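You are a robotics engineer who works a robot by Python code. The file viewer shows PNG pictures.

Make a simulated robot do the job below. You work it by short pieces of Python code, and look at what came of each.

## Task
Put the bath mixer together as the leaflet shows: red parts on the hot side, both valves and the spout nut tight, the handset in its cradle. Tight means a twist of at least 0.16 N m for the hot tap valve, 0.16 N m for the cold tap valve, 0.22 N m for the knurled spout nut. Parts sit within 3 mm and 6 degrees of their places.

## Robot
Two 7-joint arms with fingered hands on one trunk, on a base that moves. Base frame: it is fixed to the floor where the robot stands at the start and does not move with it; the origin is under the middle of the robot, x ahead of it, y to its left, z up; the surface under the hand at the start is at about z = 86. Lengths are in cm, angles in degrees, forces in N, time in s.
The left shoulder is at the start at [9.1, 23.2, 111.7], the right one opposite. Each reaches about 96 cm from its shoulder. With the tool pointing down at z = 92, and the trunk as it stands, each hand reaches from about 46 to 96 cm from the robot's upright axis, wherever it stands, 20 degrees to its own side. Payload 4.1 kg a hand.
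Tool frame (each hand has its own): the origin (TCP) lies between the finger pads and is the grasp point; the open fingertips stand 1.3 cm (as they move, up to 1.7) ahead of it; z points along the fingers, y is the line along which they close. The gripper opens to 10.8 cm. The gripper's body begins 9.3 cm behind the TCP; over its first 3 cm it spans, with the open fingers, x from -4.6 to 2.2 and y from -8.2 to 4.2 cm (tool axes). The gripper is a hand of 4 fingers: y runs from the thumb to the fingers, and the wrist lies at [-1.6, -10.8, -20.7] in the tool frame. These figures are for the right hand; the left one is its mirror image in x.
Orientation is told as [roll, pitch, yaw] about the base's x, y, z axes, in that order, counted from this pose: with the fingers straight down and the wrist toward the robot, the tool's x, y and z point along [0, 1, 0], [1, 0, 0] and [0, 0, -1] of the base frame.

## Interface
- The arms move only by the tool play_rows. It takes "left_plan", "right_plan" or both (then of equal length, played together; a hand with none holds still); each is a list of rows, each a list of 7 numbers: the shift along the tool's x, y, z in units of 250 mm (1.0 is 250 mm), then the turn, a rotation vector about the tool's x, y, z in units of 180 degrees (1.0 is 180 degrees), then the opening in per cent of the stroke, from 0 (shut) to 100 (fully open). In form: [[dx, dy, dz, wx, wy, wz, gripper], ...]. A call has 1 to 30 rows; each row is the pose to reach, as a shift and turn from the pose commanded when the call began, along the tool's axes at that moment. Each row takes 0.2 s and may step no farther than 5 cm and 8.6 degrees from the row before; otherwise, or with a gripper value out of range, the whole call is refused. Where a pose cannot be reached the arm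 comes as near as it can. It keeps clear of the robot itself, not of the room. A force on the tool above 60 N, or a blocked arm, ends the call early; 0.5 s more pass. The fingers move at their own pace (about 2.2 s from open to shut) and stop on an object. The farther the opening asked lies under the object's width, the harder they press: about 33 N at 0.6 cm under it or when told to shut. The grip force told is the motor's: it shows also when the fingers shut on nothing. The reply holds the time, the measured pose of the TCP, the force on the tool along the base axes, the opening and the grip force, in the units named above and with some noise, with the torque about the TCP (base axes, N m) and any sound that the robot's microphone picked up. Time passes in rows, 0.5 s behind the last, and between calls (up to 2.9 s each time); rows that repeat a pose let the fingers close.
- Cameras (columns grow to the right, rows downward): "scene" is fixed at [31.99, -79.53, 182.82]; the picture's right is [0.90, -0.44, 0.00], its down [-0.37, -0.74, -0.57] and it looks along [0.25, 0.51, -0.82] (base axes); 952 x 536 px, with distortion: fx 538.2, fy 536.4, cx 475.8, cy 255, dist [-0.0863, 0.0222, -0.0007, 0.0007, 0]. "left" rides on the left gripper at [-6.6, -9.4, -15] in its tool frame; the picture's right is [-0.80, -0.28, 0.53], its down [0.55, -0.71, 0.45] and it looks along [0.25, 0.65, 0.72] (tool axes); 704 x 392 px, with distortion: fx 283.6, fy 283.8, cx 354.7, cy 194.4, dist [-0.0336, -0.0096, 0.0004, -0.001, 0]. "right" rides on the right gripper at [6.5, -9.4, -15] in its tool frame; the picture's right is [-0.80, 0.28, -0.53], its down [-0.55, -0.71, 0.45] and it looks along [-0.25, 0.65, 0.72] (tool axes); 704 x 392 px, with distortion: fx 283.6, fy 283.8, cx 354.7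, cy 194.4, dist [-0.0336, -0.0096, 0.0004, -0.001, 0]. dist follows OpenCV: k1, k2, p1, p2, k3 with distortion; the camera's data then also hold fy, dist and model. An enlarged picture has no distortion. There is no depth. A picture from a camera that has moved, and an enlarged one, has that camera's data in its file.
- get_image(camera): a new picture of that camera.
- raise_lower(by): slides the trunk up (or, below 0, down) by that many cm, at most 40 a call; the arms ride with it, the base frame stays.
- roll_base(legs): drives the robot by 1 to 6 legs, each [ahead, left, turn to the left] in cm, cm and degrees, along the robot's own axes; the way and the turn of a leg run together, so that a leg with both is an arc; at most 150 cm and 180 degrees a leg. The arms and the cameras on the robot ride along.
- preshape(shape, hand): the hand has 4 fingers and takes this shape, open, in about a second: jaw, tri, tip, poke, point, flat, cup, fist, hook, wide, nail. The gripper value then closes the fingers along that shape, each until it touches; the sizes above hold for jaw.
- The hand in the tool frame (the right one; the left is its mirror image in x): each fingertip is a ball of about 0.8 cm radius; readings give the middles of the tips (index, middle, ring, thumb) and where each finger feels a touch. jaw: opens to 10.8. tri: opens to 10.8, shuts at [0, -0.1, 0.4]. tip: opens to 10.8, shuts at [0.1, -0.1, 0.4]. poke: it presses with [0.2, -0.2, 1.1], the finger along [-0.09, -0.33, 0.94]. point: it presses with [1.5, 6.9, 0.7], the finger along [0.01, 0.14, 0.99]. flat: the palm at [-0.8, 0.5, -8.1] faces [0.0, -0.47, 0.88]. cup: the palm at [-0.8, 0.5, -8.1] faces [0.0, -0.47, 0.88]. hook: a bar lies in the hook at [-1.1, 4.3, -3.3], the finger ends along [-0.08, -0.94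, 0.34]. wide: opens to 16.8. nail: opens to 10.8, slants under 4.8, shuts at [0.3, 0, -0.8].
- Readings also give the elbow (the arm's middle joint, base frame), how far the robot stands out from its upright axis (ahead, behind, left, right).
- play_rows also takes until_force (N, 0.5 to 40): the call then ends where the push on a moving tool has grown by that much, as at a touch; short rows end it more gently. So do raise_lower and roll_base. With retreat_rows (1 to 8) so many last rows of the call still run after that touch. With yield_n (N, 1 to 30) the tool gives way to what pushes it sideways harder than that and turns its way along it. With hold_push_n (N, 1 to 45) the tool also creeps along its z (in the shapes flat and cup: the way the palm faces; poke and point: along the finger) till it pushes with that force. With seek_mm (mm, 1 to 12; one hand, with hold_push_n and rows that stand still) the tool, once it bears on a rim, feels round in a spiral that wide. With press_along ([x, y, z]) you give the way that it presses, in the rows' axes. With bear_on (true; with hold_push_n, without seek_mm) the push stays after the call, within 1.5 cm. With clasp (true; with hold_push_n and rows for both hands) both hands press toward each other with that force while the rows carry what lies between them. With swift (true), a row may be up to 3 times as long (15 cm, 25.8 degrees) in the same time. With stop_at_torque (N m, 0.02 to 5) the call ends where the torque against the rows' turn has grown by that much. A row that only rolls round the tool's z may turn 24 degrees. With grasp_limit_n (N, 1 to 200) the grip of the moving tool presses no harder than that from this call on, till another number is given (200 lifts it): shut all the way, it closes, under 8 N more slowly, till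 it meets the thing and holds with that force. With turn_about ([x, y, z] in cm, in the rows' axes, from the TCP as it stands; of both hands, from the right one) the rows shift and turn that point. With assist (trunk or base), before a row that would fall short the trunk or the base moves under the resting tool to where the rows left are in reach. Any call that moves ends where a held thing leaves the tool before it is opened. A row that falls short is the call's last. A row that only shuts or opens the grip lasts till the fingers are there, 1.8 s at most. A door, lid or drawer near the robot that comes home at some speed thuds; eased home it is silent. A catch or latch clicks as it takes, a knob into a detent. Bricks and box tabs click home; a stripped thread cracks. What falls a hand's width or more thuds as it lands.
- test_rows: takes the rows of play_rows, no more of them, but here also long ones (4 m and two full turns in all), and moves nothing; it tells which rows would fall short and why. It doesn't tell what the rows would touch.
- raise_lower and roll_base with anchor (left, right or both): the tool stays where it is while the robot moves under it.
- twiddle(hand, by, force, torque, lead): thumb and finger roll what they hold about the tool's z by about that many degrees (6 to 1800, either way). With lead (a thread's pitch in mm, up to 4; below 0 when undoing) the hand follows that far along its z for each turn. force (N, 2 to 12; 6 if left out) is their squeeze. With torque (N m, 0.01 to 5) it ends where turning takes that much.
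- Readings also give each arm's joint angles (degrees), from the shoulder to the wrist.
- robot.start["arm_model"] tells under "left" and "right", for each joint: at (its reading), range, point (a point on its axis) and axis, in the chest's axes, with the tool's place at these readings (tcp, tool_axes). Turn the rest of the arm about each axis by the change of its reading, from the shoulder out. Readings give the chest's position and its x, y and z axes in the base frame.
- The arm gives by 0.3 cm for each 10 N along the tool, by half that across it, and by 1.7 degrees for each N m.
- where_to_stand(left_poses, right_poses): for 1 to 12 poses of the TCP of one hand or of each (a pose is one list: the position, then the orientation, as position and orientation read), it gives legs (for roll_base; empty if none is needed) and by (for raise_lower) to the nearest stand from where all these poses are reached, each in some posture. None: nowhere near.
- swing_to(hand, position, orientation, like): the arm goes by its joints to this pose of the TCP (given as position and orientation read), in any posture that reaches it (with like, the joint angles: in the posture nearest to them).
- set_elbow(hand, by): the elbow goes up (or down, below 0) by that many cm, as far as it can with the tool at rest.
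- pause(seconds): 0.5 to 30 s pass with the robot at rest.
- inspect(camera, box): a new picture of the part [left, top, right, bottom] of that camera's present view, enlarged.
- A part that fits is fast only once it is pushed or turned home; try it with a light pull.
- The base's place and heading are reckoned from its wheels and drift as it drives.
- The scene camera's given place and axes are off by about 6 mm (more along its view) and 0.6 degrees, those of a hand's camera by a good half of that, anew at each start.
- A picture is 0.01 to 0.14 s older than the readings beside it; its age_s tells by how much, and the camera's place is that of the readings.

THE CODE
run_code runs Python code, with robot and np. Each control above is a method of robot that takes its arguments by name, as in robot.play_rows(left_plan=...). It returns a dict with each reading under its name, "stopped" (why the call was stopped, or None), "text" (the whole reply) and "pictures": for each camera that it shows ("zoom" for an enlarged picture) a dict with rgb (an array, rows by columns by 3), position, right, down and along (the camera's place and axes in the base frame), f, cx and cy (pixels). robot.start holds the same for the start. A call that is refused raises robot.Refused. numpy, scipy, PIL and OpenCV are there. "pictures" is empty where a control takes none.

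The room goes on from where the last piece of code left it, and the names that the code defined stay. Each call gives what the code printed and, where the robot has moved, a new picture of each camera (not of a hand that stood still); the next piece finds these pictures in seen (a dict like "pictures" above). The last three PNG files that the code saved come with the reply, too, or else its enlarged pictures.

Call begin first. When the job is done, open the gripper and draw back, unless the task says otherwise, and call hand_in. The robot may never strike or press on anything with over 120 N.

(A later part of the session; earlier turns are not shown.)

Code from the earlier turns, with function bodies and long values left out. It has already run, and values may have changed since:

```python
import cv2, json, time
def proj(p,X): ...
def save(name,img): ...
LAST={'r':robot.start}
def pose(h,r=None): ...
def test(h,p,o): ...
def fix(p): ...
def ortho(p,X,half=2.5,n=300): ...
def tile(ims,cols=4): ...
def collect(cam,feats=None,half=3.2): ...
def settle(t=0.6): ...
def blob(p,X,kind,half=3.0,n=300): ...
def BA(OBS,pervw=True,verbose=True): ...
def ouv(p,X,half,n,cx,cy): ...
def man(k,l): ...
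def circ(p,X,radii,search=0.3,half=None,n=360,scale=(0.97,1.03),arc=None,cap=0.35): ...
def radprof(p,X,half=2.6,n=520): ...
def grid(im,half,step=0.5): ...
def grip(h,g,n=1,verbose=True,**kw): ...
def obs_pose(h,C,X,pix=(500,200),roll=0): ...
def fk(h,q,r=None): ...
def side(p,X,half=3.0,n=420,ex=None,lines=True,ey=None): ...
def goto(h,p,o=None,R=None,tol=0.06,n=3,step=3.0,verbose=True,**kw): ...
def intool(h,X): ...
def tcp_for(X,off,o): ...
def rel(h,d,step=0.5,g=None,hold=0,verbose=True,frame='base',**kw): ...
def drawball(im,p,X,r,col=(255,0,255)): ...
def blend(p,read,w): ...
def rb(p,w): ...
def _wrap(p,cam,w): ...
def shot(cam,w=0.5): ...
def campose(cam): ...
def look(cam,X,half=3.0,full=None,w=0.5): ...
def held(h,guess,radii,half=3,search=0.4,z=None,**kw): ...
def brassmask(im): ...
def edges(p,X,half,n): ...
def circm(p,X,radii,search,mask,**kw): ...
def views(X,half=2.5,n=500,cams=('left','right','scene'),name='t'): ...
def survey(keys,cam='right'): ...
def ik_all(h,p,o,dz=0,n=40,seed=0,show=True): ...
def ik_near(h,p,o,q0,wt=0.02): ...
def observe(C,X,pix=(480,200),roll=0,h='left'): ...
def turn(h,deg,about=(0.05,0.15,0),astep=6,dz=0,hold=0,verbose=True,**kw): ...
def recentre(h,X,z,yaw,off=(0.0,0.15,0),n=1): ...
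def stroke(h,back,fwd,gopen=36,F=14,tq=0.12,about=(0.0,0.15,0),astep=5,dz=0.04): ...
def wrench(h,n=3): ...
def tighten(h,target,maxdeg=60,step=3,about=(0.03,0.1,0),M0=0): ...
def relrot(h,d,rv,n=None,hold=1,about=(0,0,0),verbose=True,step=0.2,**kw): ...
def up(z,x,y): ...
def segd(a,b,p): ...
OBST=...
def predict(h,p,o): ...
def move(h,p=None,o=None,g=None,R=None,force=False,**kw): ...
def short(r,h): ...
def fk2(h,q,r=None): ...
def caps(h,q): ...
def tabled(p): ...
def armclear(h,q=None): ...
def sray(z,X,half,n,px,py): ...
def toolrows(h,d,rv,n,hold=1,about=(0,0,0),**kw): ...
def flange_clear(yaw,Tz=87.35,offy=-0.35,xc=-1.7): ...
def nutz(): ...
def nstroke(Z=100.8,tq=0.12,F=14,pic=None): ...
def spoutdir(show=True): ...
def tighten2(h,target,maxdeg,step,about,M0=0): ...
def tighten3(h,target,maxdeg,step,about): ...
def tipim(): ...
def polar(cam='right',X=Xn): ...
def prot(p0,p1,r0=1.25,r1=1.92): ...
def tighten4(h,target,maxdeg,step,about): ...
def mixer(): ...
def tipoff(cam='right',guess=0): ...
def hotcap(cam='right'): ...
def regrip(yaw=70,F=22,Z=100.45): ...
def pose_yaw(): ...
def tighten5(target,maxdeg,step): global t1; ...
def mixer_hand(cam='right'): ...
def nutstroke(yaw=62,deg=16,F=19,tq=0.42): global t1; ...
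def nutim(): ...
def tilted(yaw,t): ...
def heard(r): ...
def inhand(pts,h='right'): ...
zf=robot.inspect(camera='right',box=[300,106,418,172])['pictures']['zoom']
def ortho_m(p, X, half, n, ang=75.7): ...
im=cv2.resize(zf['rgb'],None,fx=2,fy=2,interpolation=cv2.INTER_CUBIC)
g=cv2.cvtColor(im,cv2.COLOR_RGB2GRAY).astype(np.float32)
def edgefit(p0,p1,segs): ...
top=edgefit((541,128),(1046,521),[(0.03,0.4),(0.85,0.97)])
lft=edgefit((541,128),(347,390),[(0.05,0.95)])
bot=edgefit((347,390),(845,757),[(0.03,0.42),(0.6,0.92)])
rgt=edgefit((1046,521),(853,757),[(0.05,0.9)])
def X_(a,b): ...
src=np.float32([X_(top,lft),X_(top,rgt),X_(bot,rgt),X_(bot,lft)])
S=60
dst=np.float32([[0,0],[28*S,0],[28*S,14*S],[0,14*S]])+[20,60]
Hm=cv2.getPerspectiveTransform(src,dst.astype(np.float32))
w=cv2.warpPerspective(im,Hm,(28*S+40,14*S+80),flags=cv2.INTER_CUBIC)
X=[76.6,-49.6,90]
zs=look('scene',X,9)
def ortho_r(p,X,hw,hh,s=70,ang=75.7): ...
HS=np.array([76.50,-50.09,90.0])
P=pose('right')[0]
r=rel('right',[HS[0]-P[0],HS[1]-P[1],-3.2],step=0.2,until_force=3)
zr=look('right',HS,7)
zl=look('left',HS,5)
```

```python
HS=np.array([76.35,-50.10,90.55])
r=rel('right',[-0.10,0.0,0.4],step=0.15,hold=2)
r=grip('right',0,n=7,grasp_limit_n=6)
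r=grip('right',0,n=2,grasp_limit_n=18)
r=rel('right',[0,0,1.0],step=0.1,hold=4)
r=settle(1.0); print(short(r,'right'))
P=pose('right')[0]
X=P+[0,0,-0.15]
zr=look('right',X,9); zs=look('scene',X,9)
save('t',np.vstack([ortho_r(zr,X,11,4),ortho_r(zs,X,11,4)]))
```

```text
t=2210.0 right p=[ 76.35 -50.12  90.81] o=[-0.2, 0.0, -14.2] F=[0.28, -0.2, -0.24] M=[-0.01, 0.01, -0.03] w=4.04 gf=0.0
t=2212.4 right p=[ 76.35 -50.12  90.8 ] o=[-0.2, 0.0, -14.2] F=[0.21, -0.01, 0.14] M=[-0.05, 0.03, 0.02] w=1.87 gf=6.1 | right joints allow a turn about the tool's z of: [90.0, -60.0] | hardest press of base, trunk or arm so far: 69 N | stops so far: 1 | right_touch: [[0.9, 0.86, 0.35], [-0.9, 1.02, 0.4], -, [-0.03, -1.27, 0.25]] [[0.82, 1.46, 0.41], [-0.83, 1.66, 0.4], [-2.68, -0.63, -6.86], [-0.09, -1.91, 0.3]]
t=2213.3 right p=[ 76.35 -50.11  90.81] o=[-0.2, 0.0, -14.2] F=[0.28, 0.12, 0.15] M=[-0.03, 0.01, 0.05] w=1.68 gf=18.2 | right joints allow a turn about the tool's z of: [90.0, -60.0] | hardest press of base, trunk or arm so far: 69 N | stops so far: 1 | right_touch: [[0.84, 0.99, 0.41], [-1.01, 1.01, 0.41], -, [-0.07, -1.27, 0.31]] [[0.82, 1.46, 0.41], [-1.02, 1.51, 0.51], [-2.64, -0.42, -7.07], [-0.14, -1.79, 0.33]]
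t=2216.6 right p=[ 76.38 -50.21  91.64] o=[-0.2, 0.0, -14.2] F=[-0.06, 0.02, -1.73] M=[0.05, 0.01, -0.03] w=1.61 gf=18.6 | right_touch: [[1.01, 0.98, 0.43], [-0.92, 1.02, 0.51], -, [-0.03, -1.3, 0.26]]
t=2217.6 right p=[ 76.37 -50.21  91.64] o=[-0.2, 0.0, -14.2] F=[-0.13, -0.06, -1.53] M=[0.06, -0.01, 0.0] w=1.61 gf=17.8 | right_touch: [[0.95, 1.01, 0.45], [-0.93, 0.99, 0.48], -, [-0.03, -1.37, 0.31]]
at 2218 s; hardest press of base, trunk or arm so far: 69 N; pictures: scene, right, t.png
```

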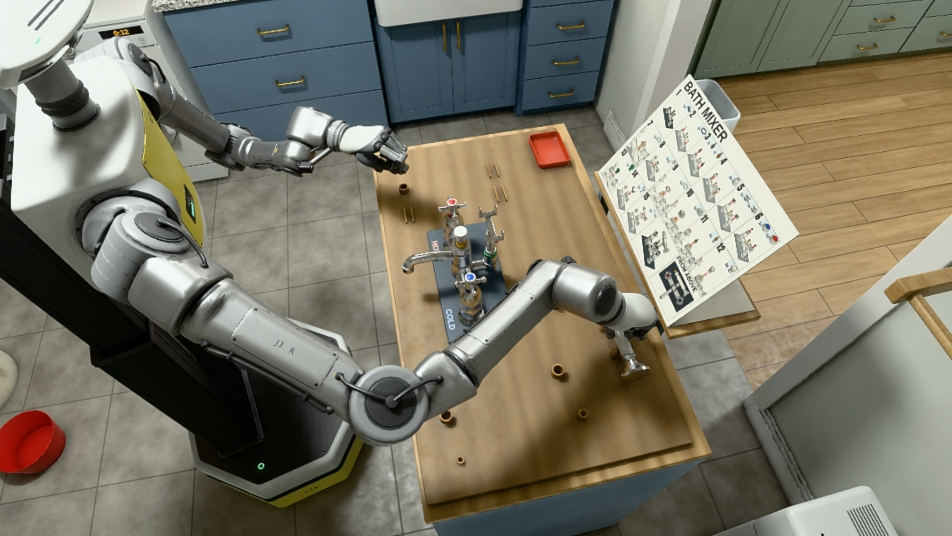

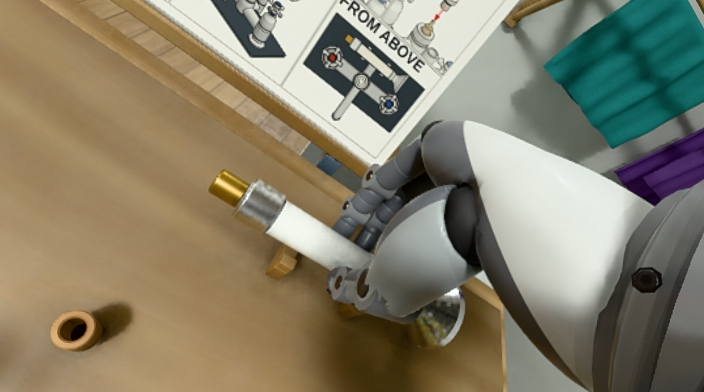

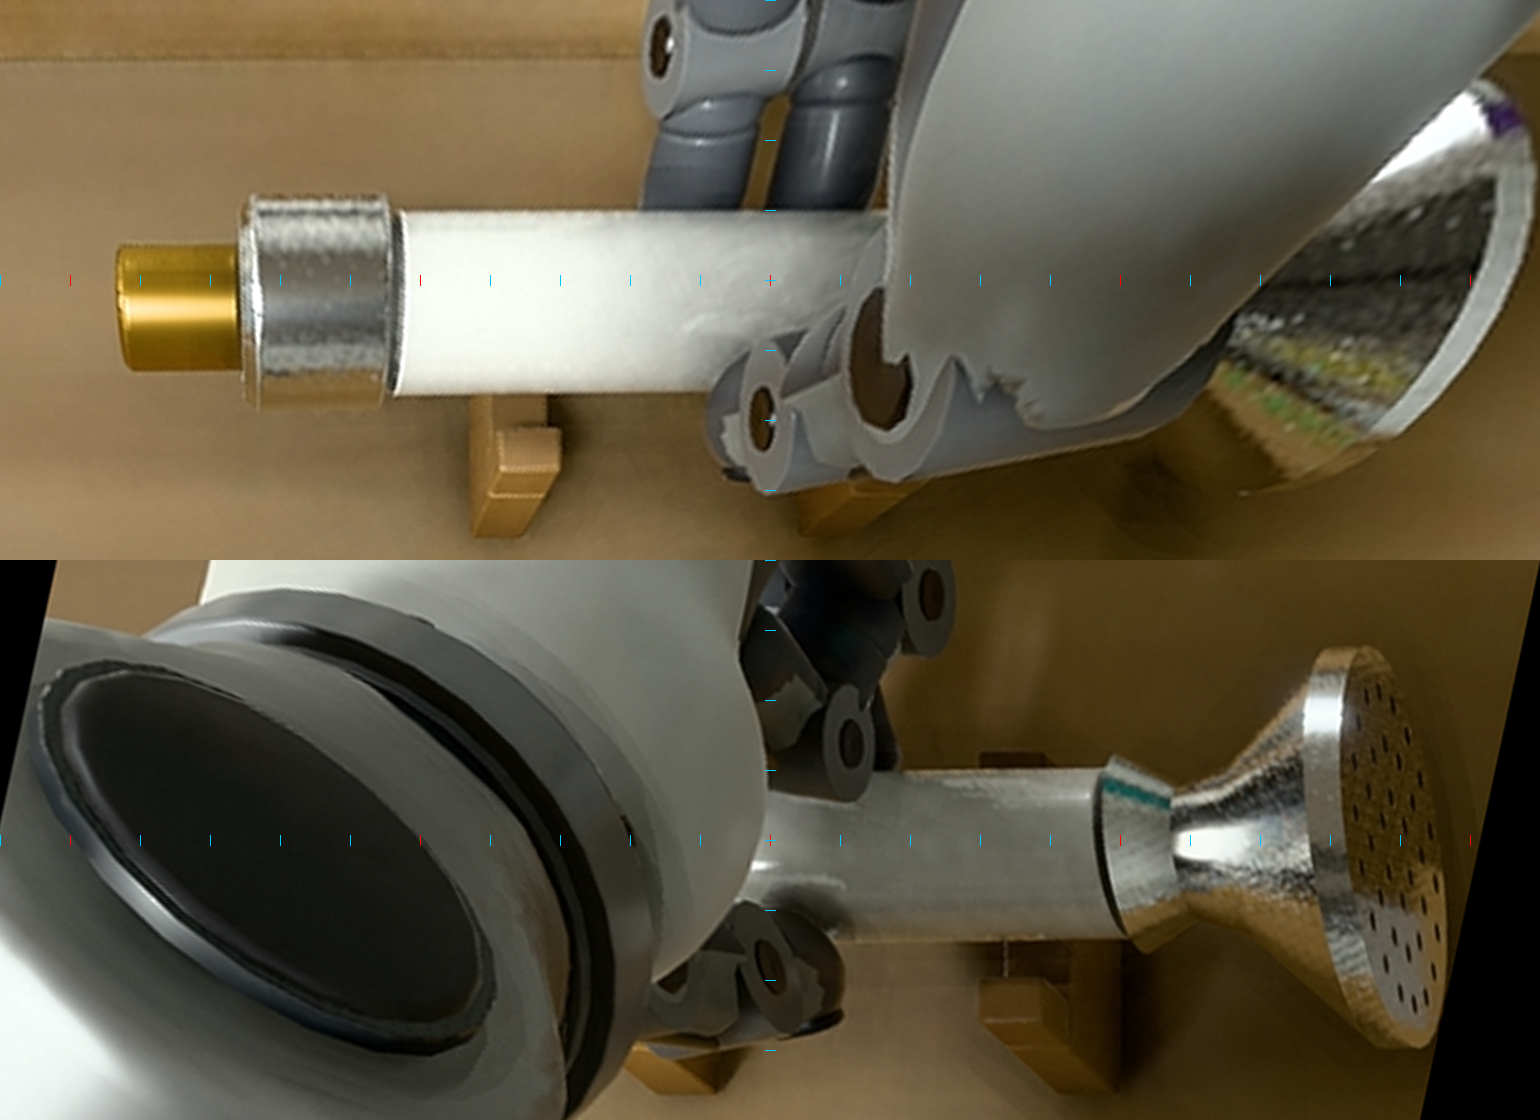

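```python
r=rel('right',[0,0,4],step=0.4)
r=rel('right',[-2,0,17],step=1.2)
print(armclear('right'))
r=move('right',[66,-33,112.5],[0,0,-14.3],step=1.5)
r=goto('right',[61.35,-25.55,110.5],[0,0,-14.3],step=1.0)
print(armclear('right'),short(LAST['r'],'right'))
X=np.array([61.21,-25.54,108])
V_=np.array([np.cos(np.radians(75.7)),np.sin(np.radians(75.7)),0]); B_=np.array([V_[1],-V_[0],0])
def side_r(p,X,hw,hh,s=70):
    a=(np.arange(int(2*hw*s))+0.5)/s-hw; b=(np.arange(int(2*hh*s))+0.5)/s-hh
    P=np.array(X,float)-a[None,:,None]*V_-b[:,None,None]*np.array([0,0,1.])
    uv=proj(p,P.reshape(-1,3)).reshape(len(b),len(a),2).astype(np.float32)
    im=cv2.remap(p['rgb'],uv[...,0],uv[...,1],cv2.INTER_CUBIC)
    cx,cy=int(hw*s),int(hh*s)
    for k in range(-int(hw),int(hw)+1): cv2.line(im,(cx+k*s,cy-5),(cx+k*s,cy+5),(255,0,0) if k%5==0 else (0,200,255),1)
    for k in range(-int(hh),int(hh)+1): cv2.line(im,(cx-5,cy+k*s),(cx+5,cy+k*s),(0,200,255),1)
    return im
zl=look('left',X,8)
save('t',side_r(zl,X,11,6))
```

```text
t=2220.1 right p=[ 76.49 -50.14  95.75] o=[-0.1, 0.0, -14.2] F=[-0.1, 0.9, -1.5] M=[0.03, -0.02, -0.01] w=1.61 gf=18.1 | right_touch: [[0.99, 0.96, 0.37], [-0.96, 0.98, 0.52], -, [-0.03, -1.32, 0.28]]
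t=2223.6 right p=[ 74.23 -50.31 112.85] o=[-0.1, -0.1, -14.2] F=[-1.0, -0.2, -1.9] M=[0.03, -0.02, 0.01] w=1.65 gf=17.2 | right_touch: [[0.87, 1.04, 0.36], [-0.8, 1.07, 0.53], -, [0.0, -1.28, 0.28]]
(19.9, 'elbow-table')
t=2226.7 right p=[ 66.06 -32.86 112.36] o=[0.0, 0.1, -14.3] F=[-0.3, -0.2, -2.2] M=[0.05, -0.01, 0.0] w=1.65 gf=18.1 | right joints allow a turn about the tool's z of: [110.0, -220.0] | hardest press of base, trunk or arm so far: 69 N | stops so far: 1 | right_touch: [[0.93, 0.93, 0.41], [-1.04, 1.04, 0.43], -, [-0.03, -1.36, 0.3]]
t=2233.4 right p=[ 61.36 -25.43 110.59] o=[-0.2, 0.4, -14.3] F=[-0.1, 1.2, -1.6] M=[0.06, -0.04, 0.03] w=1.65 gf=17.8
(15.9, 'elbow-table') t=2233.4 right p=[ 61.36 -25.43 110.59] o=[-0.2, 0.4, -14.3] F=[-0.1, 1.2, -1.6] M=[0.06, -0.04, 0.03] w=1.65 gf=17.8 | right_touch: [[0.93, 0.98, 0.37], [-1.04, 1.02, 0.43], -, [-0.01, -1.32, 0.35]]
at 2233 s; hardest press of base, trunk or arm so far: 69 N; pictures: scene, right, t.png
```

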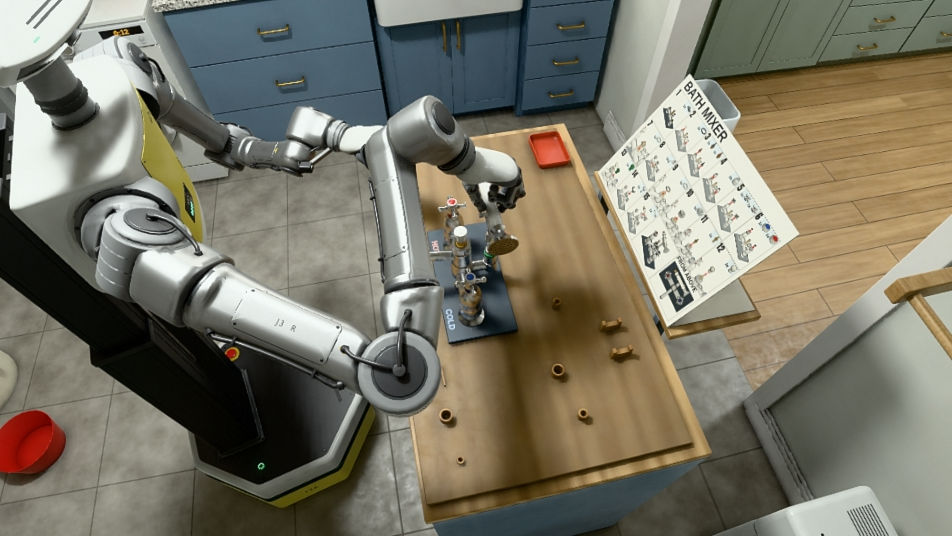

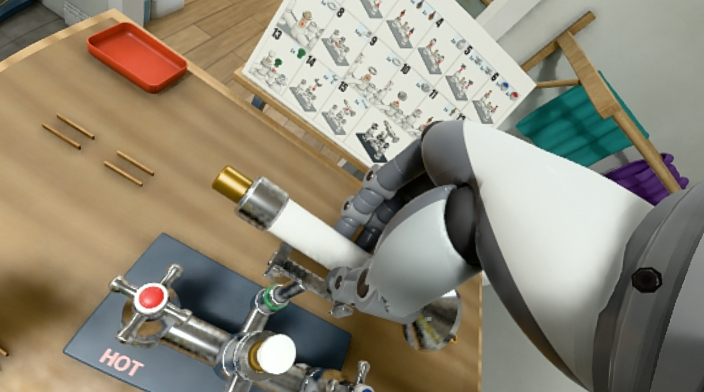

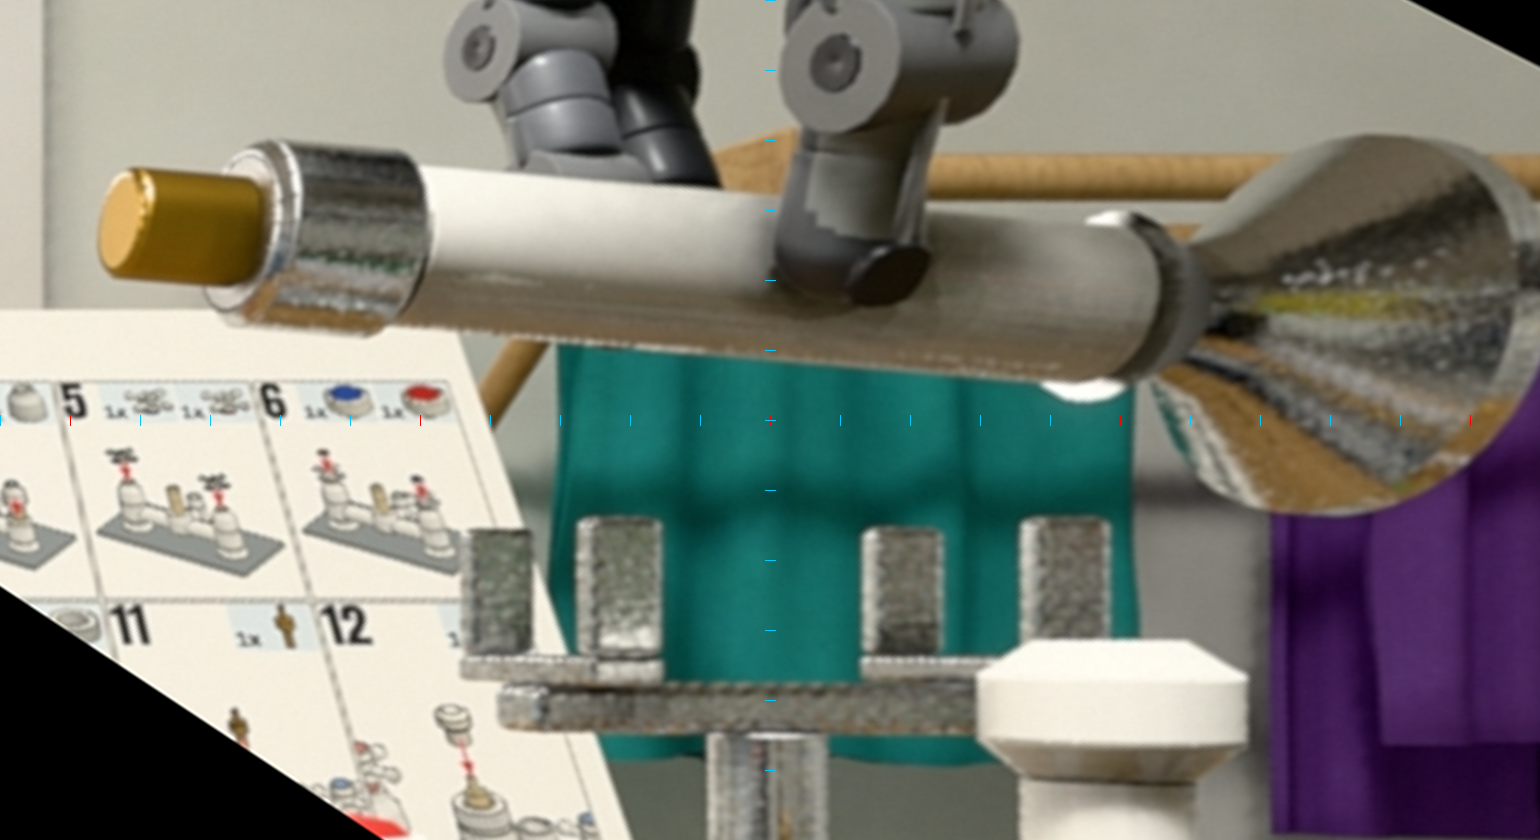

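```python
r=relrot('right',[0,0,0],-B_*5.0,n=10,hold=2,about=(0,0,0.4))
r=rel('right',[0,0,-1.9],step=0.2,hold=2)
X=np.array([61.21,-25.54,108.2])
zl=look('left',X,8); zr=look('right',X,9); zs=look('scene',X,9)
save('t',side_r(zl,[61.21,-25.54,107],11,4))
save('t2',np.vstack([ortho_r(zr,X,11,4),ortho_r(zs,X,11,4)]))
```

```text
t=2236.3 right p=[ 61.32 -25.44 110.58] o=[-4.9, 0.6, -14.3] F=[0.22, 0.15, -1.84] M=[0.02, 0.02, 0.02] w=1.65 gf=18.0 | right_touch: [[1.01, 0.95, 0.39], [-1.02, 0.97, 0.44], -, [0.02, -1.24, 0.27]]
t=2239.2 right p=[ 61.32 -25.36 108.77] o=[-5.0, 0.6, -14.3] F=[0.19, 0.26, -1.77] M=[0.06, -0.02, 0.04] w=1.65 gf=18.4 | right_touch: [[0.92, 0.99, 0.47], [-0.99, 1.0, 0.4], -, [-0.03, -1.31, 0.27]]
at 2239 s; hardest press of base, trunk or arm so far: 69 N; pictures: scene, right, t.png, t2.png
```

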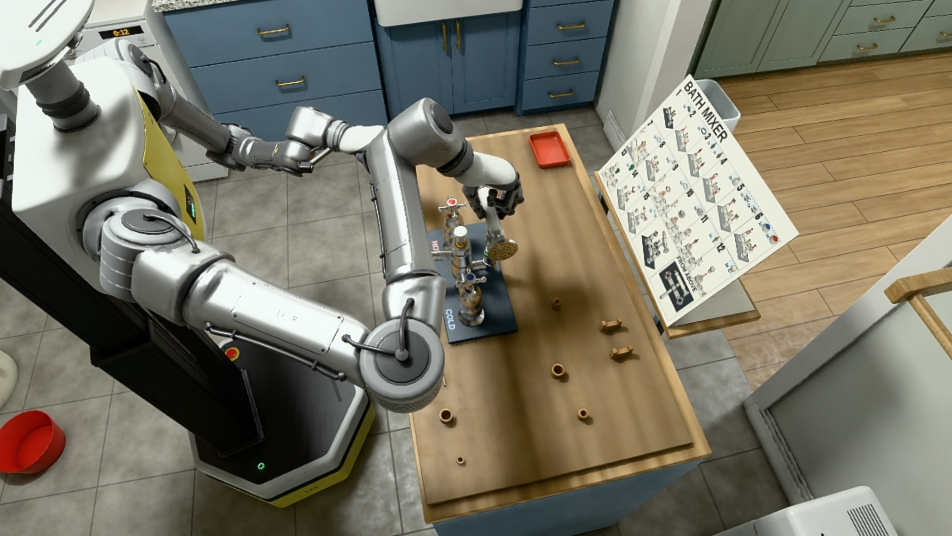

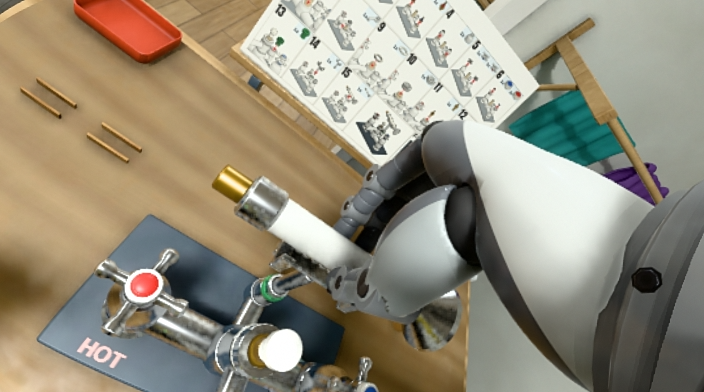

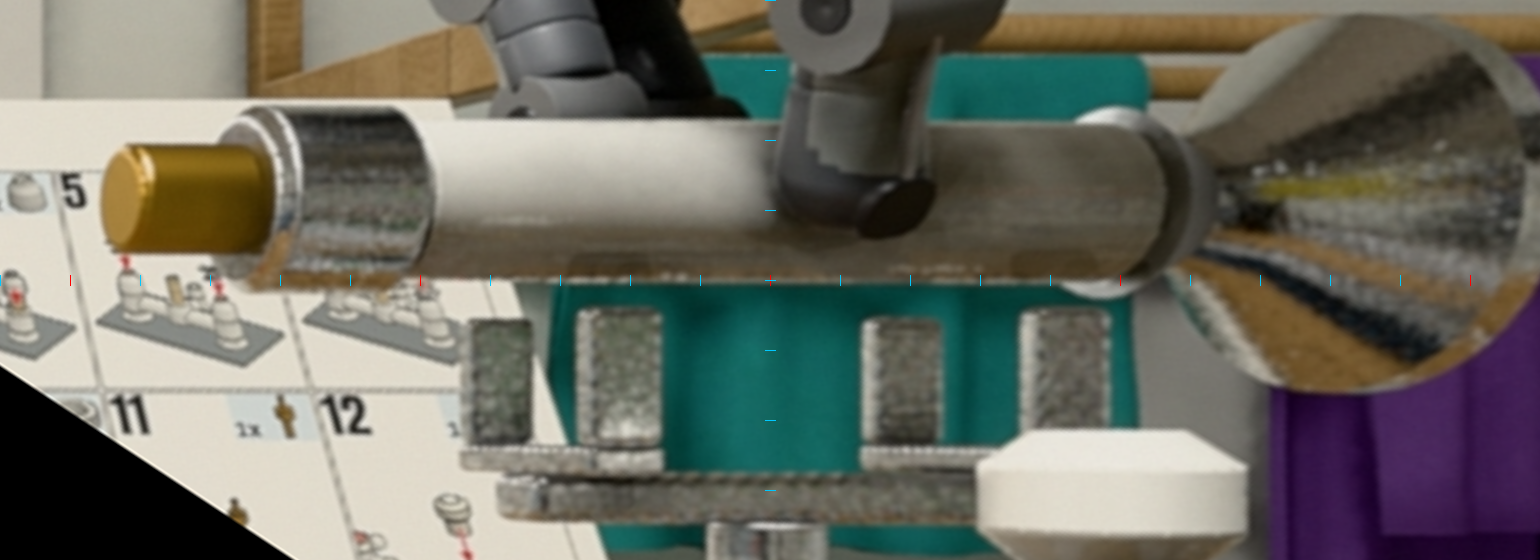

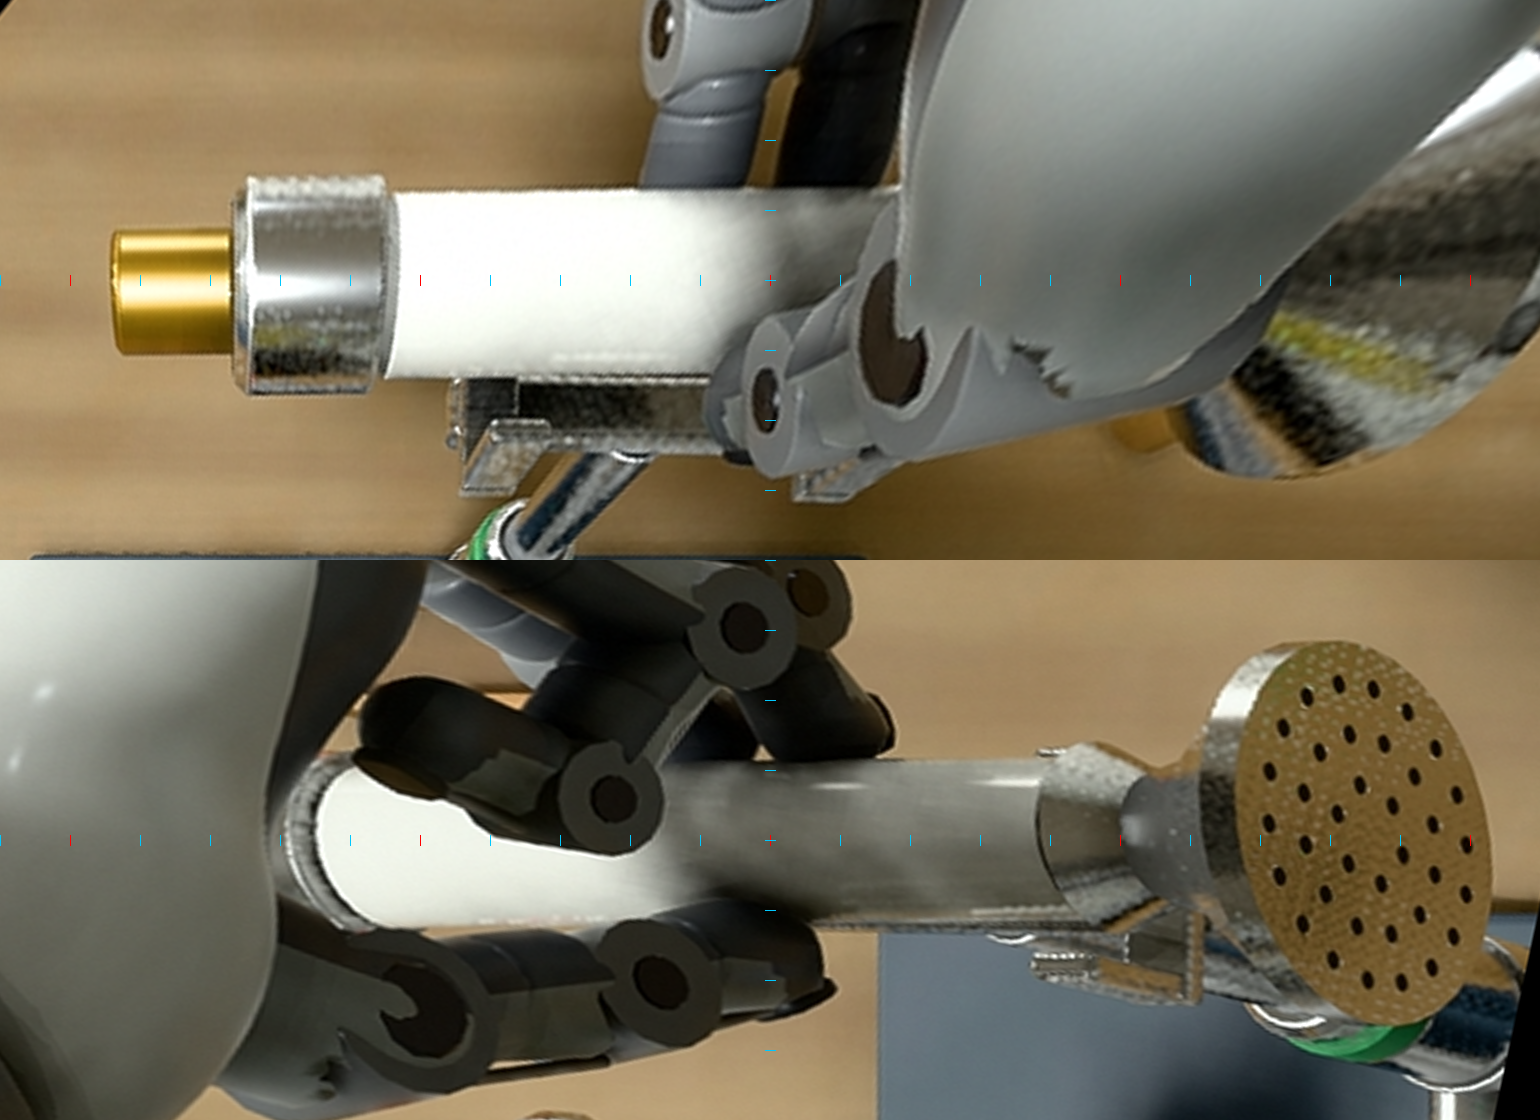

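```python
r=relrot('right',-V_*0.2+B_*0.04+[0,0,-0.3],[0,0,-0.65],n=4,hold=2,about=(0,0,0.4))
X=np.array([61.21,-25.54,107.8])
zl=look('left',X,8); zr=look('right',X,9); zs=look('scene',X,9)
save('t',side_r(zl,[61.21,-25.54,107],11,4))
Xp=[61.21,-25.54,106.5]
save('t2',np.vstack([np.hstack([ortho_r(zr,X,6,3),ortho_r(zr,Xp,6,3)]),np.hstack([ortho_r(zs,X,6,3),ortho_r(zs,Xp,6,3)])]))
```

```text
t=2240.9 right p=[ 61.27 -25.66 108.5 ] o=[-4.9, 0.5, -14.9] F=[0.23, -0.11, -1.99] M=[0.05, -0.03, 0.0] w=1.65 gf=18.3 | right_touch: [[0.92, 1.0, 0.37], [-0.99, 0.99, 0.34], -, [0.04, -1.2, 0.31]]
at 2241 s; hardest press of base, trunk or arm so far: 69 N; pictures: scene, right, t.png, t2.png
```

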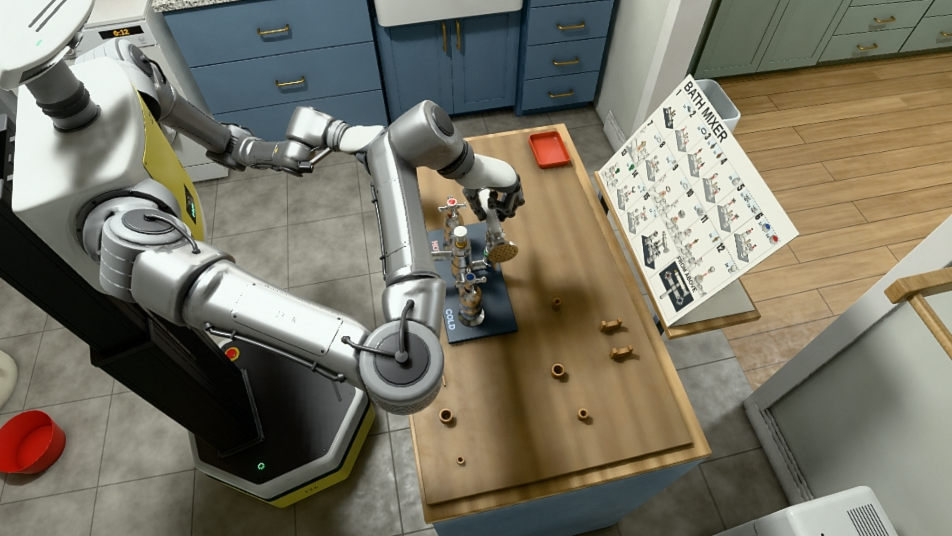

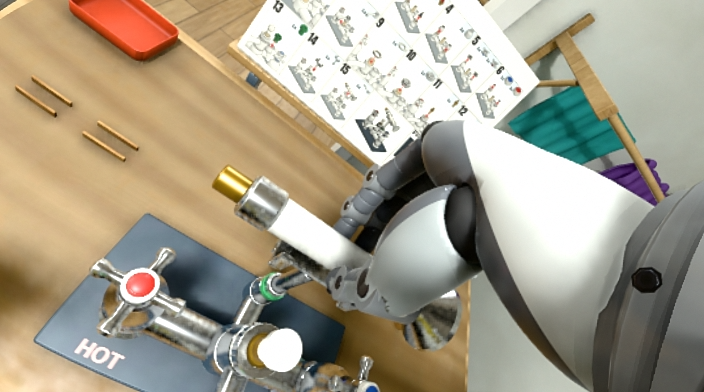

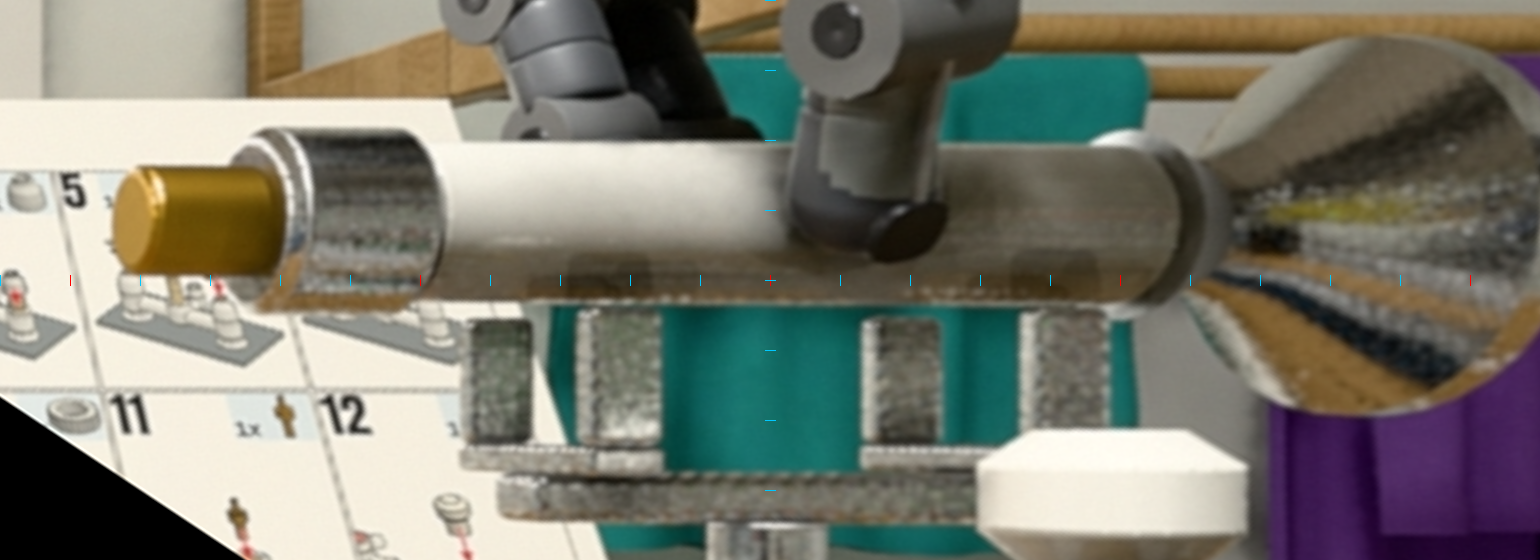

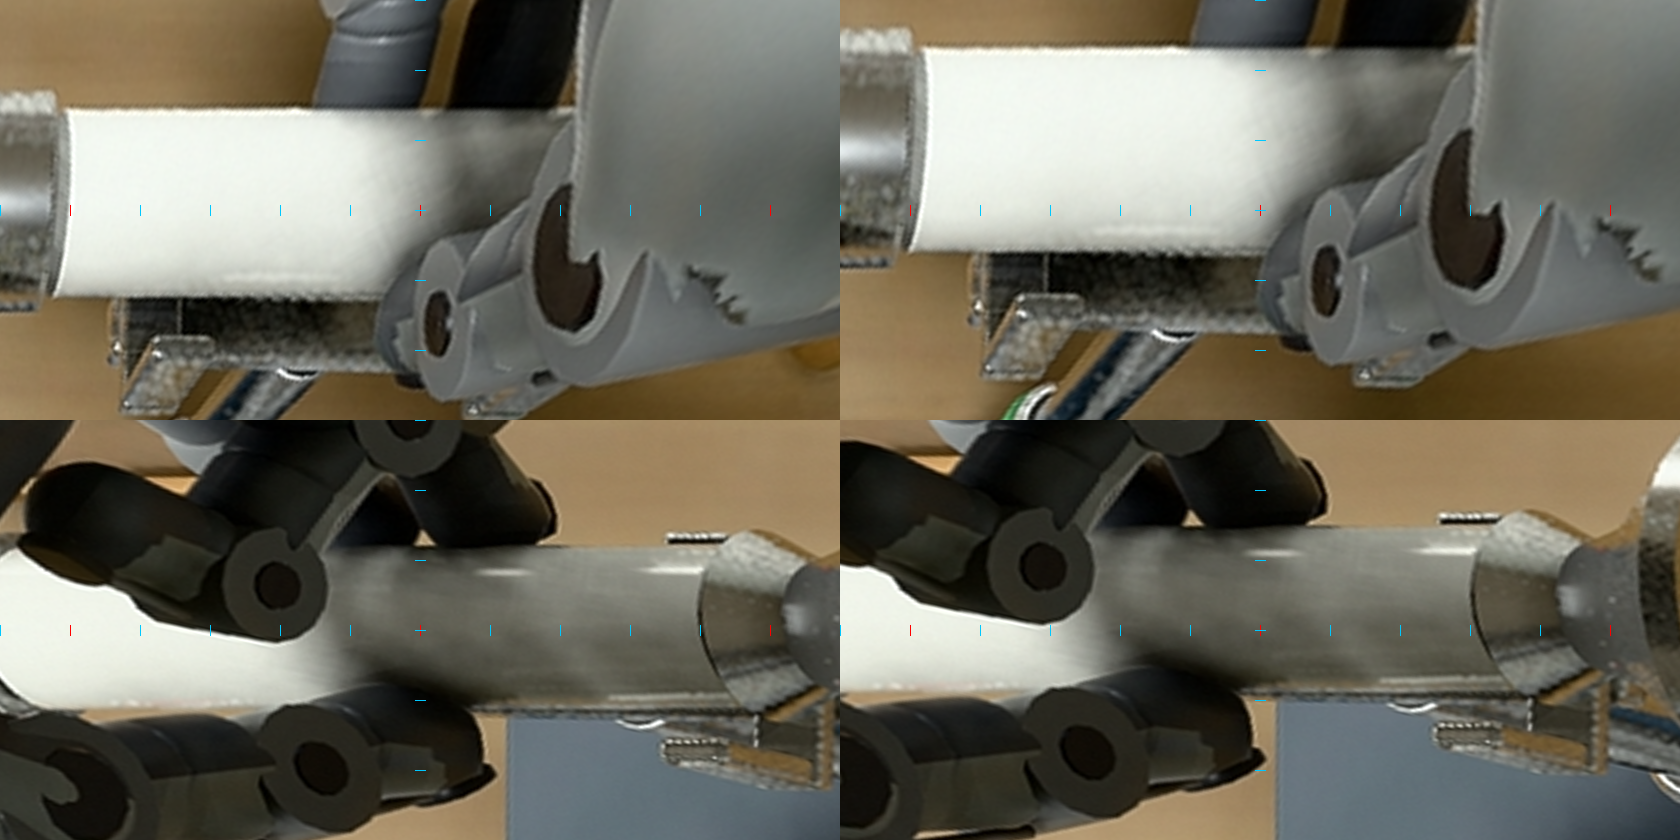

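```python
r=rel('right',[0,0,-1.7],step=0.06,until_force=2.5)
print(heard(r))
X=np.array([61.21,-25.54,106.1])
zl=look('left',X,8); zr=look('right',X,9); zs=look('scene',X,9)
save('t',side_r(zl,[61.21,-25.54,106],11,4))
Xp=[61.21,-25.54,106.5]
save('t2',np.vstack([np.hstack([ortho_r(zr,X,6,3),ortho_r(zr,Xp,6,3)]),np.hstack([ortho_r(zs,X,6,3),ortho_r(zs,Xp,6,3)])]))
```

```text
t=2247.2 right p=[ 61.34 -25.66 106.76] o=[-4.9, 0.5, -15.0] F=[-2.0, 0.8, -1.6] M=[0.04, 0.01, -0.05] w=1.59 gf=18.4 | right_touch: [[0.92, 1.05, 0.38], [-0.8, 0.96, 0.5], -, [0.04, -1.3, 0.34]]
[]
at 2247 s; hardest press of base, trunk or arm so far: 69 N; pictures: scene, right, t.png, t2.png
```

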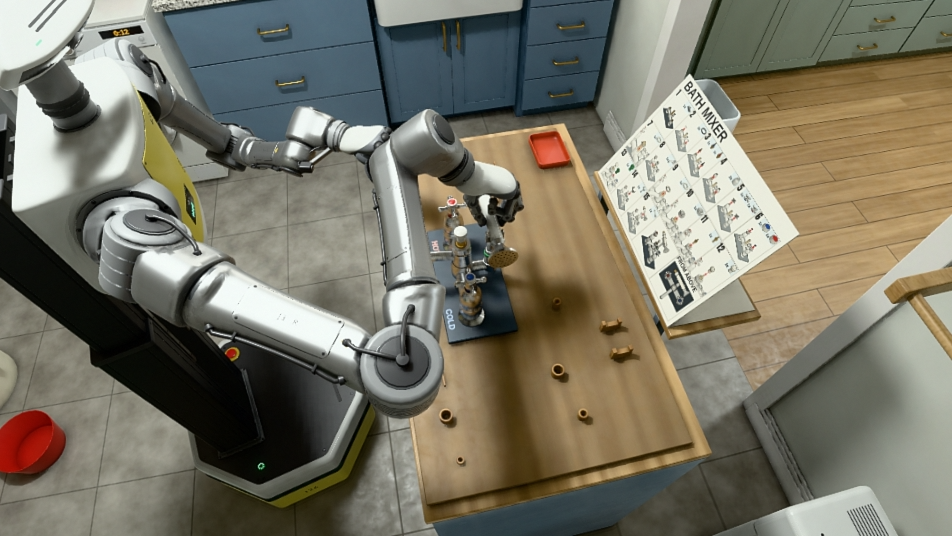

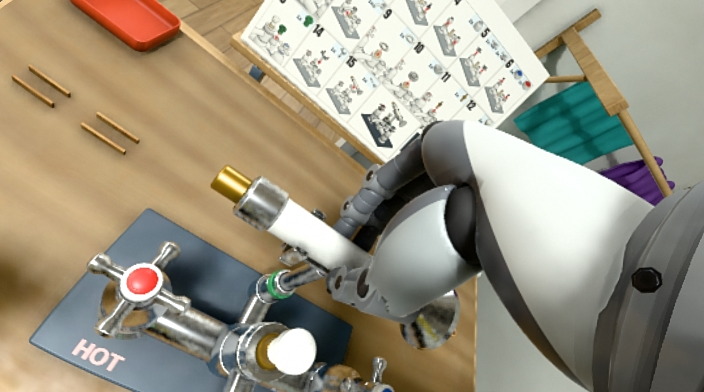

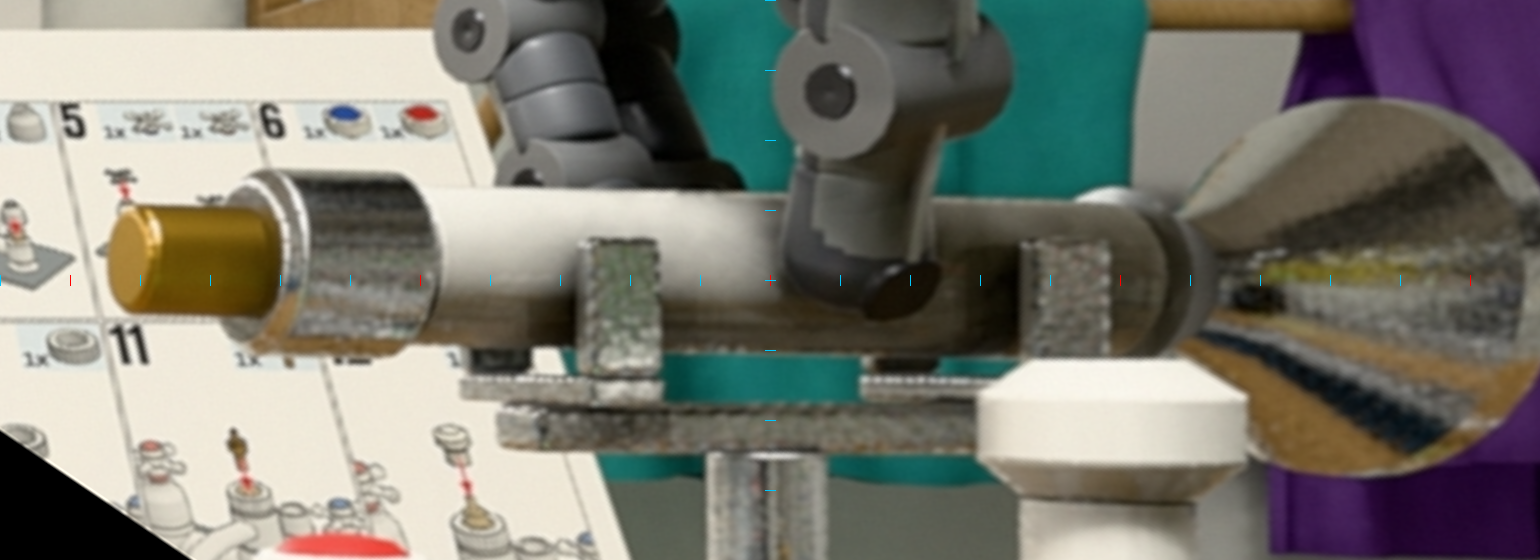

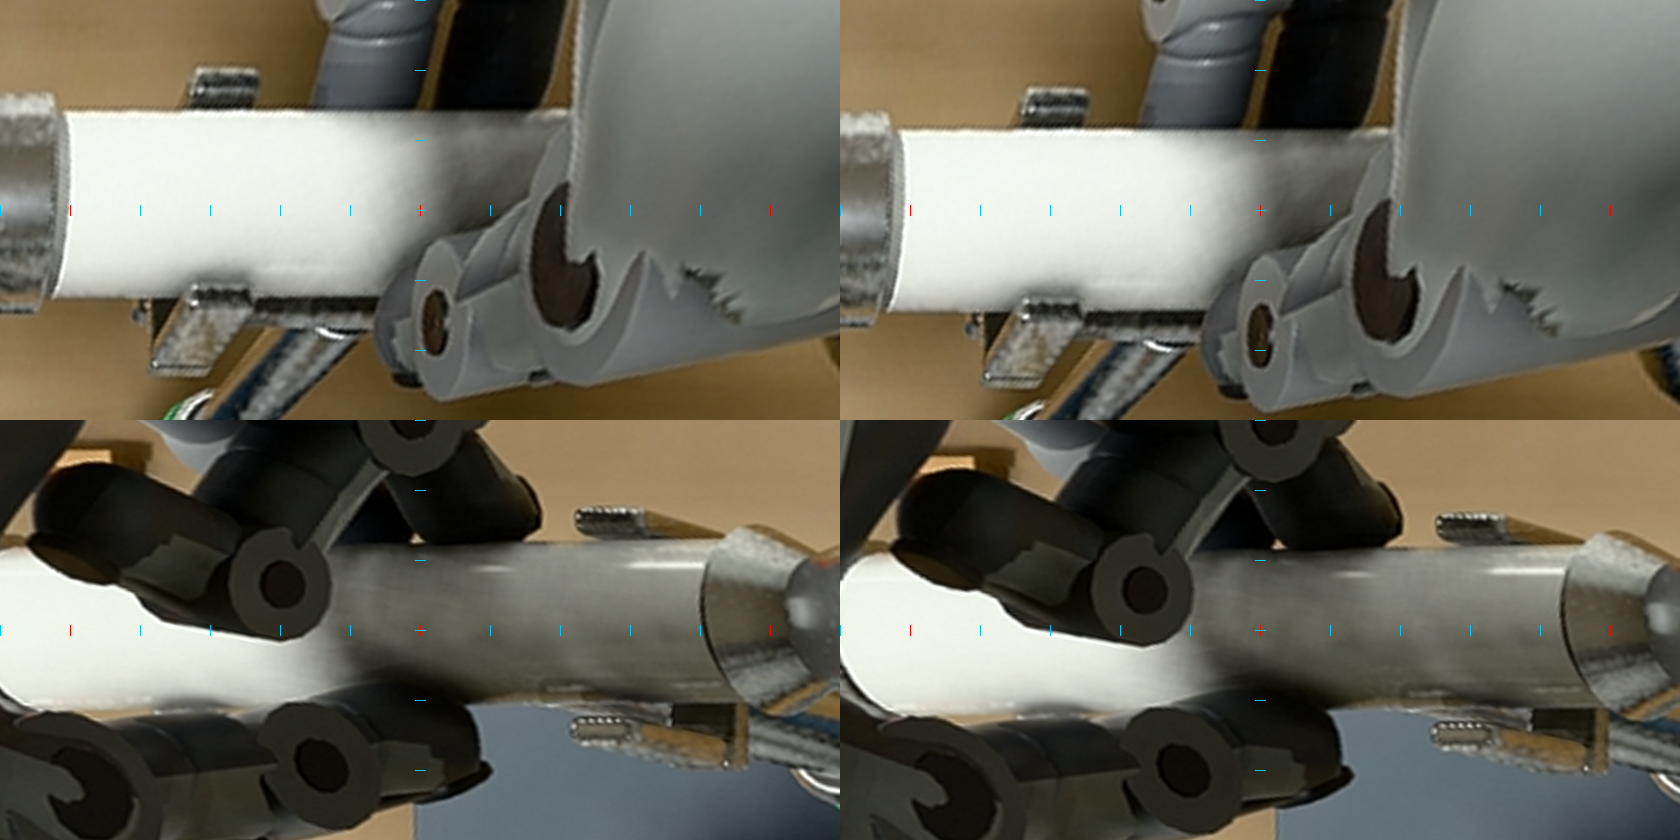

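```python
r=rel('right',-B_*0.1,step=0.05,hold=3)
r=rel('right',[0,0,-0.7],step=0.03,until_force=3)
print(heard(r))
r=settle(1.0); print(short(r,'right'))
X=np.array([61.21,-25.54,105.75])
zl=look('left',X,8); zr=look('right',X,9); zs=look('scene',X,9)
save('t',side_r(zl,[61.21,-25.54,106],11,4))
save('t2',np.vstack([ortho_r(zr,X,11,3.5),ortho_r(zs,X,11,3.5)]))
```

```text
t=2248.7 right p=[ 61.32 -25.76 106.82] o=[-4.9, 0.5, -14.9] F=[-0.2, 0.07, -1.48] M=[0.07, -0.03, -0.03] w=1.59 gf=17.9 | right_touch: [[0.93, 0.98, 0.46], [-0.88, 0.93, 0.49], -, [-0.02, -1.19, 0.27]]
t=2253.0 right p=[ 61.23 -25.67 106.4 ] o=[-4.9, 0.5, -14.9] F=[0.6, 0.0, -1.8] M=[-0.01, 0.0, 0.0] w=1.63 gf=18.0 STOP:stopped in row 19 (right hand): the force on the tool changed by as much as was asked; the commanded pose now lies on the row's line, as far along as the tool got | right_touch: [[0.96, 0.99, 0.43], [-0.94, 1.03, 0.45], -, [0.02, -1.28, 0.33]]
[]
t=2254.0 right p=[ 61.23 -25.67 106.41] o=[-4.9, 0.5, -14.9] F=[0.01, -0.1, -1.32] M=[0.03, 0.02, -0.04] w=1.63 gf=19.0 | right_touch: [[0.97, 0.98, 0.42], [-0.91, 0.92, 0.4], -, [0.05, -1.28, 0.32]]
at 2254 s; hardest press of base, trunk or arm so far: 69 N; pictures: scene, right, t.png, t2.png
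```

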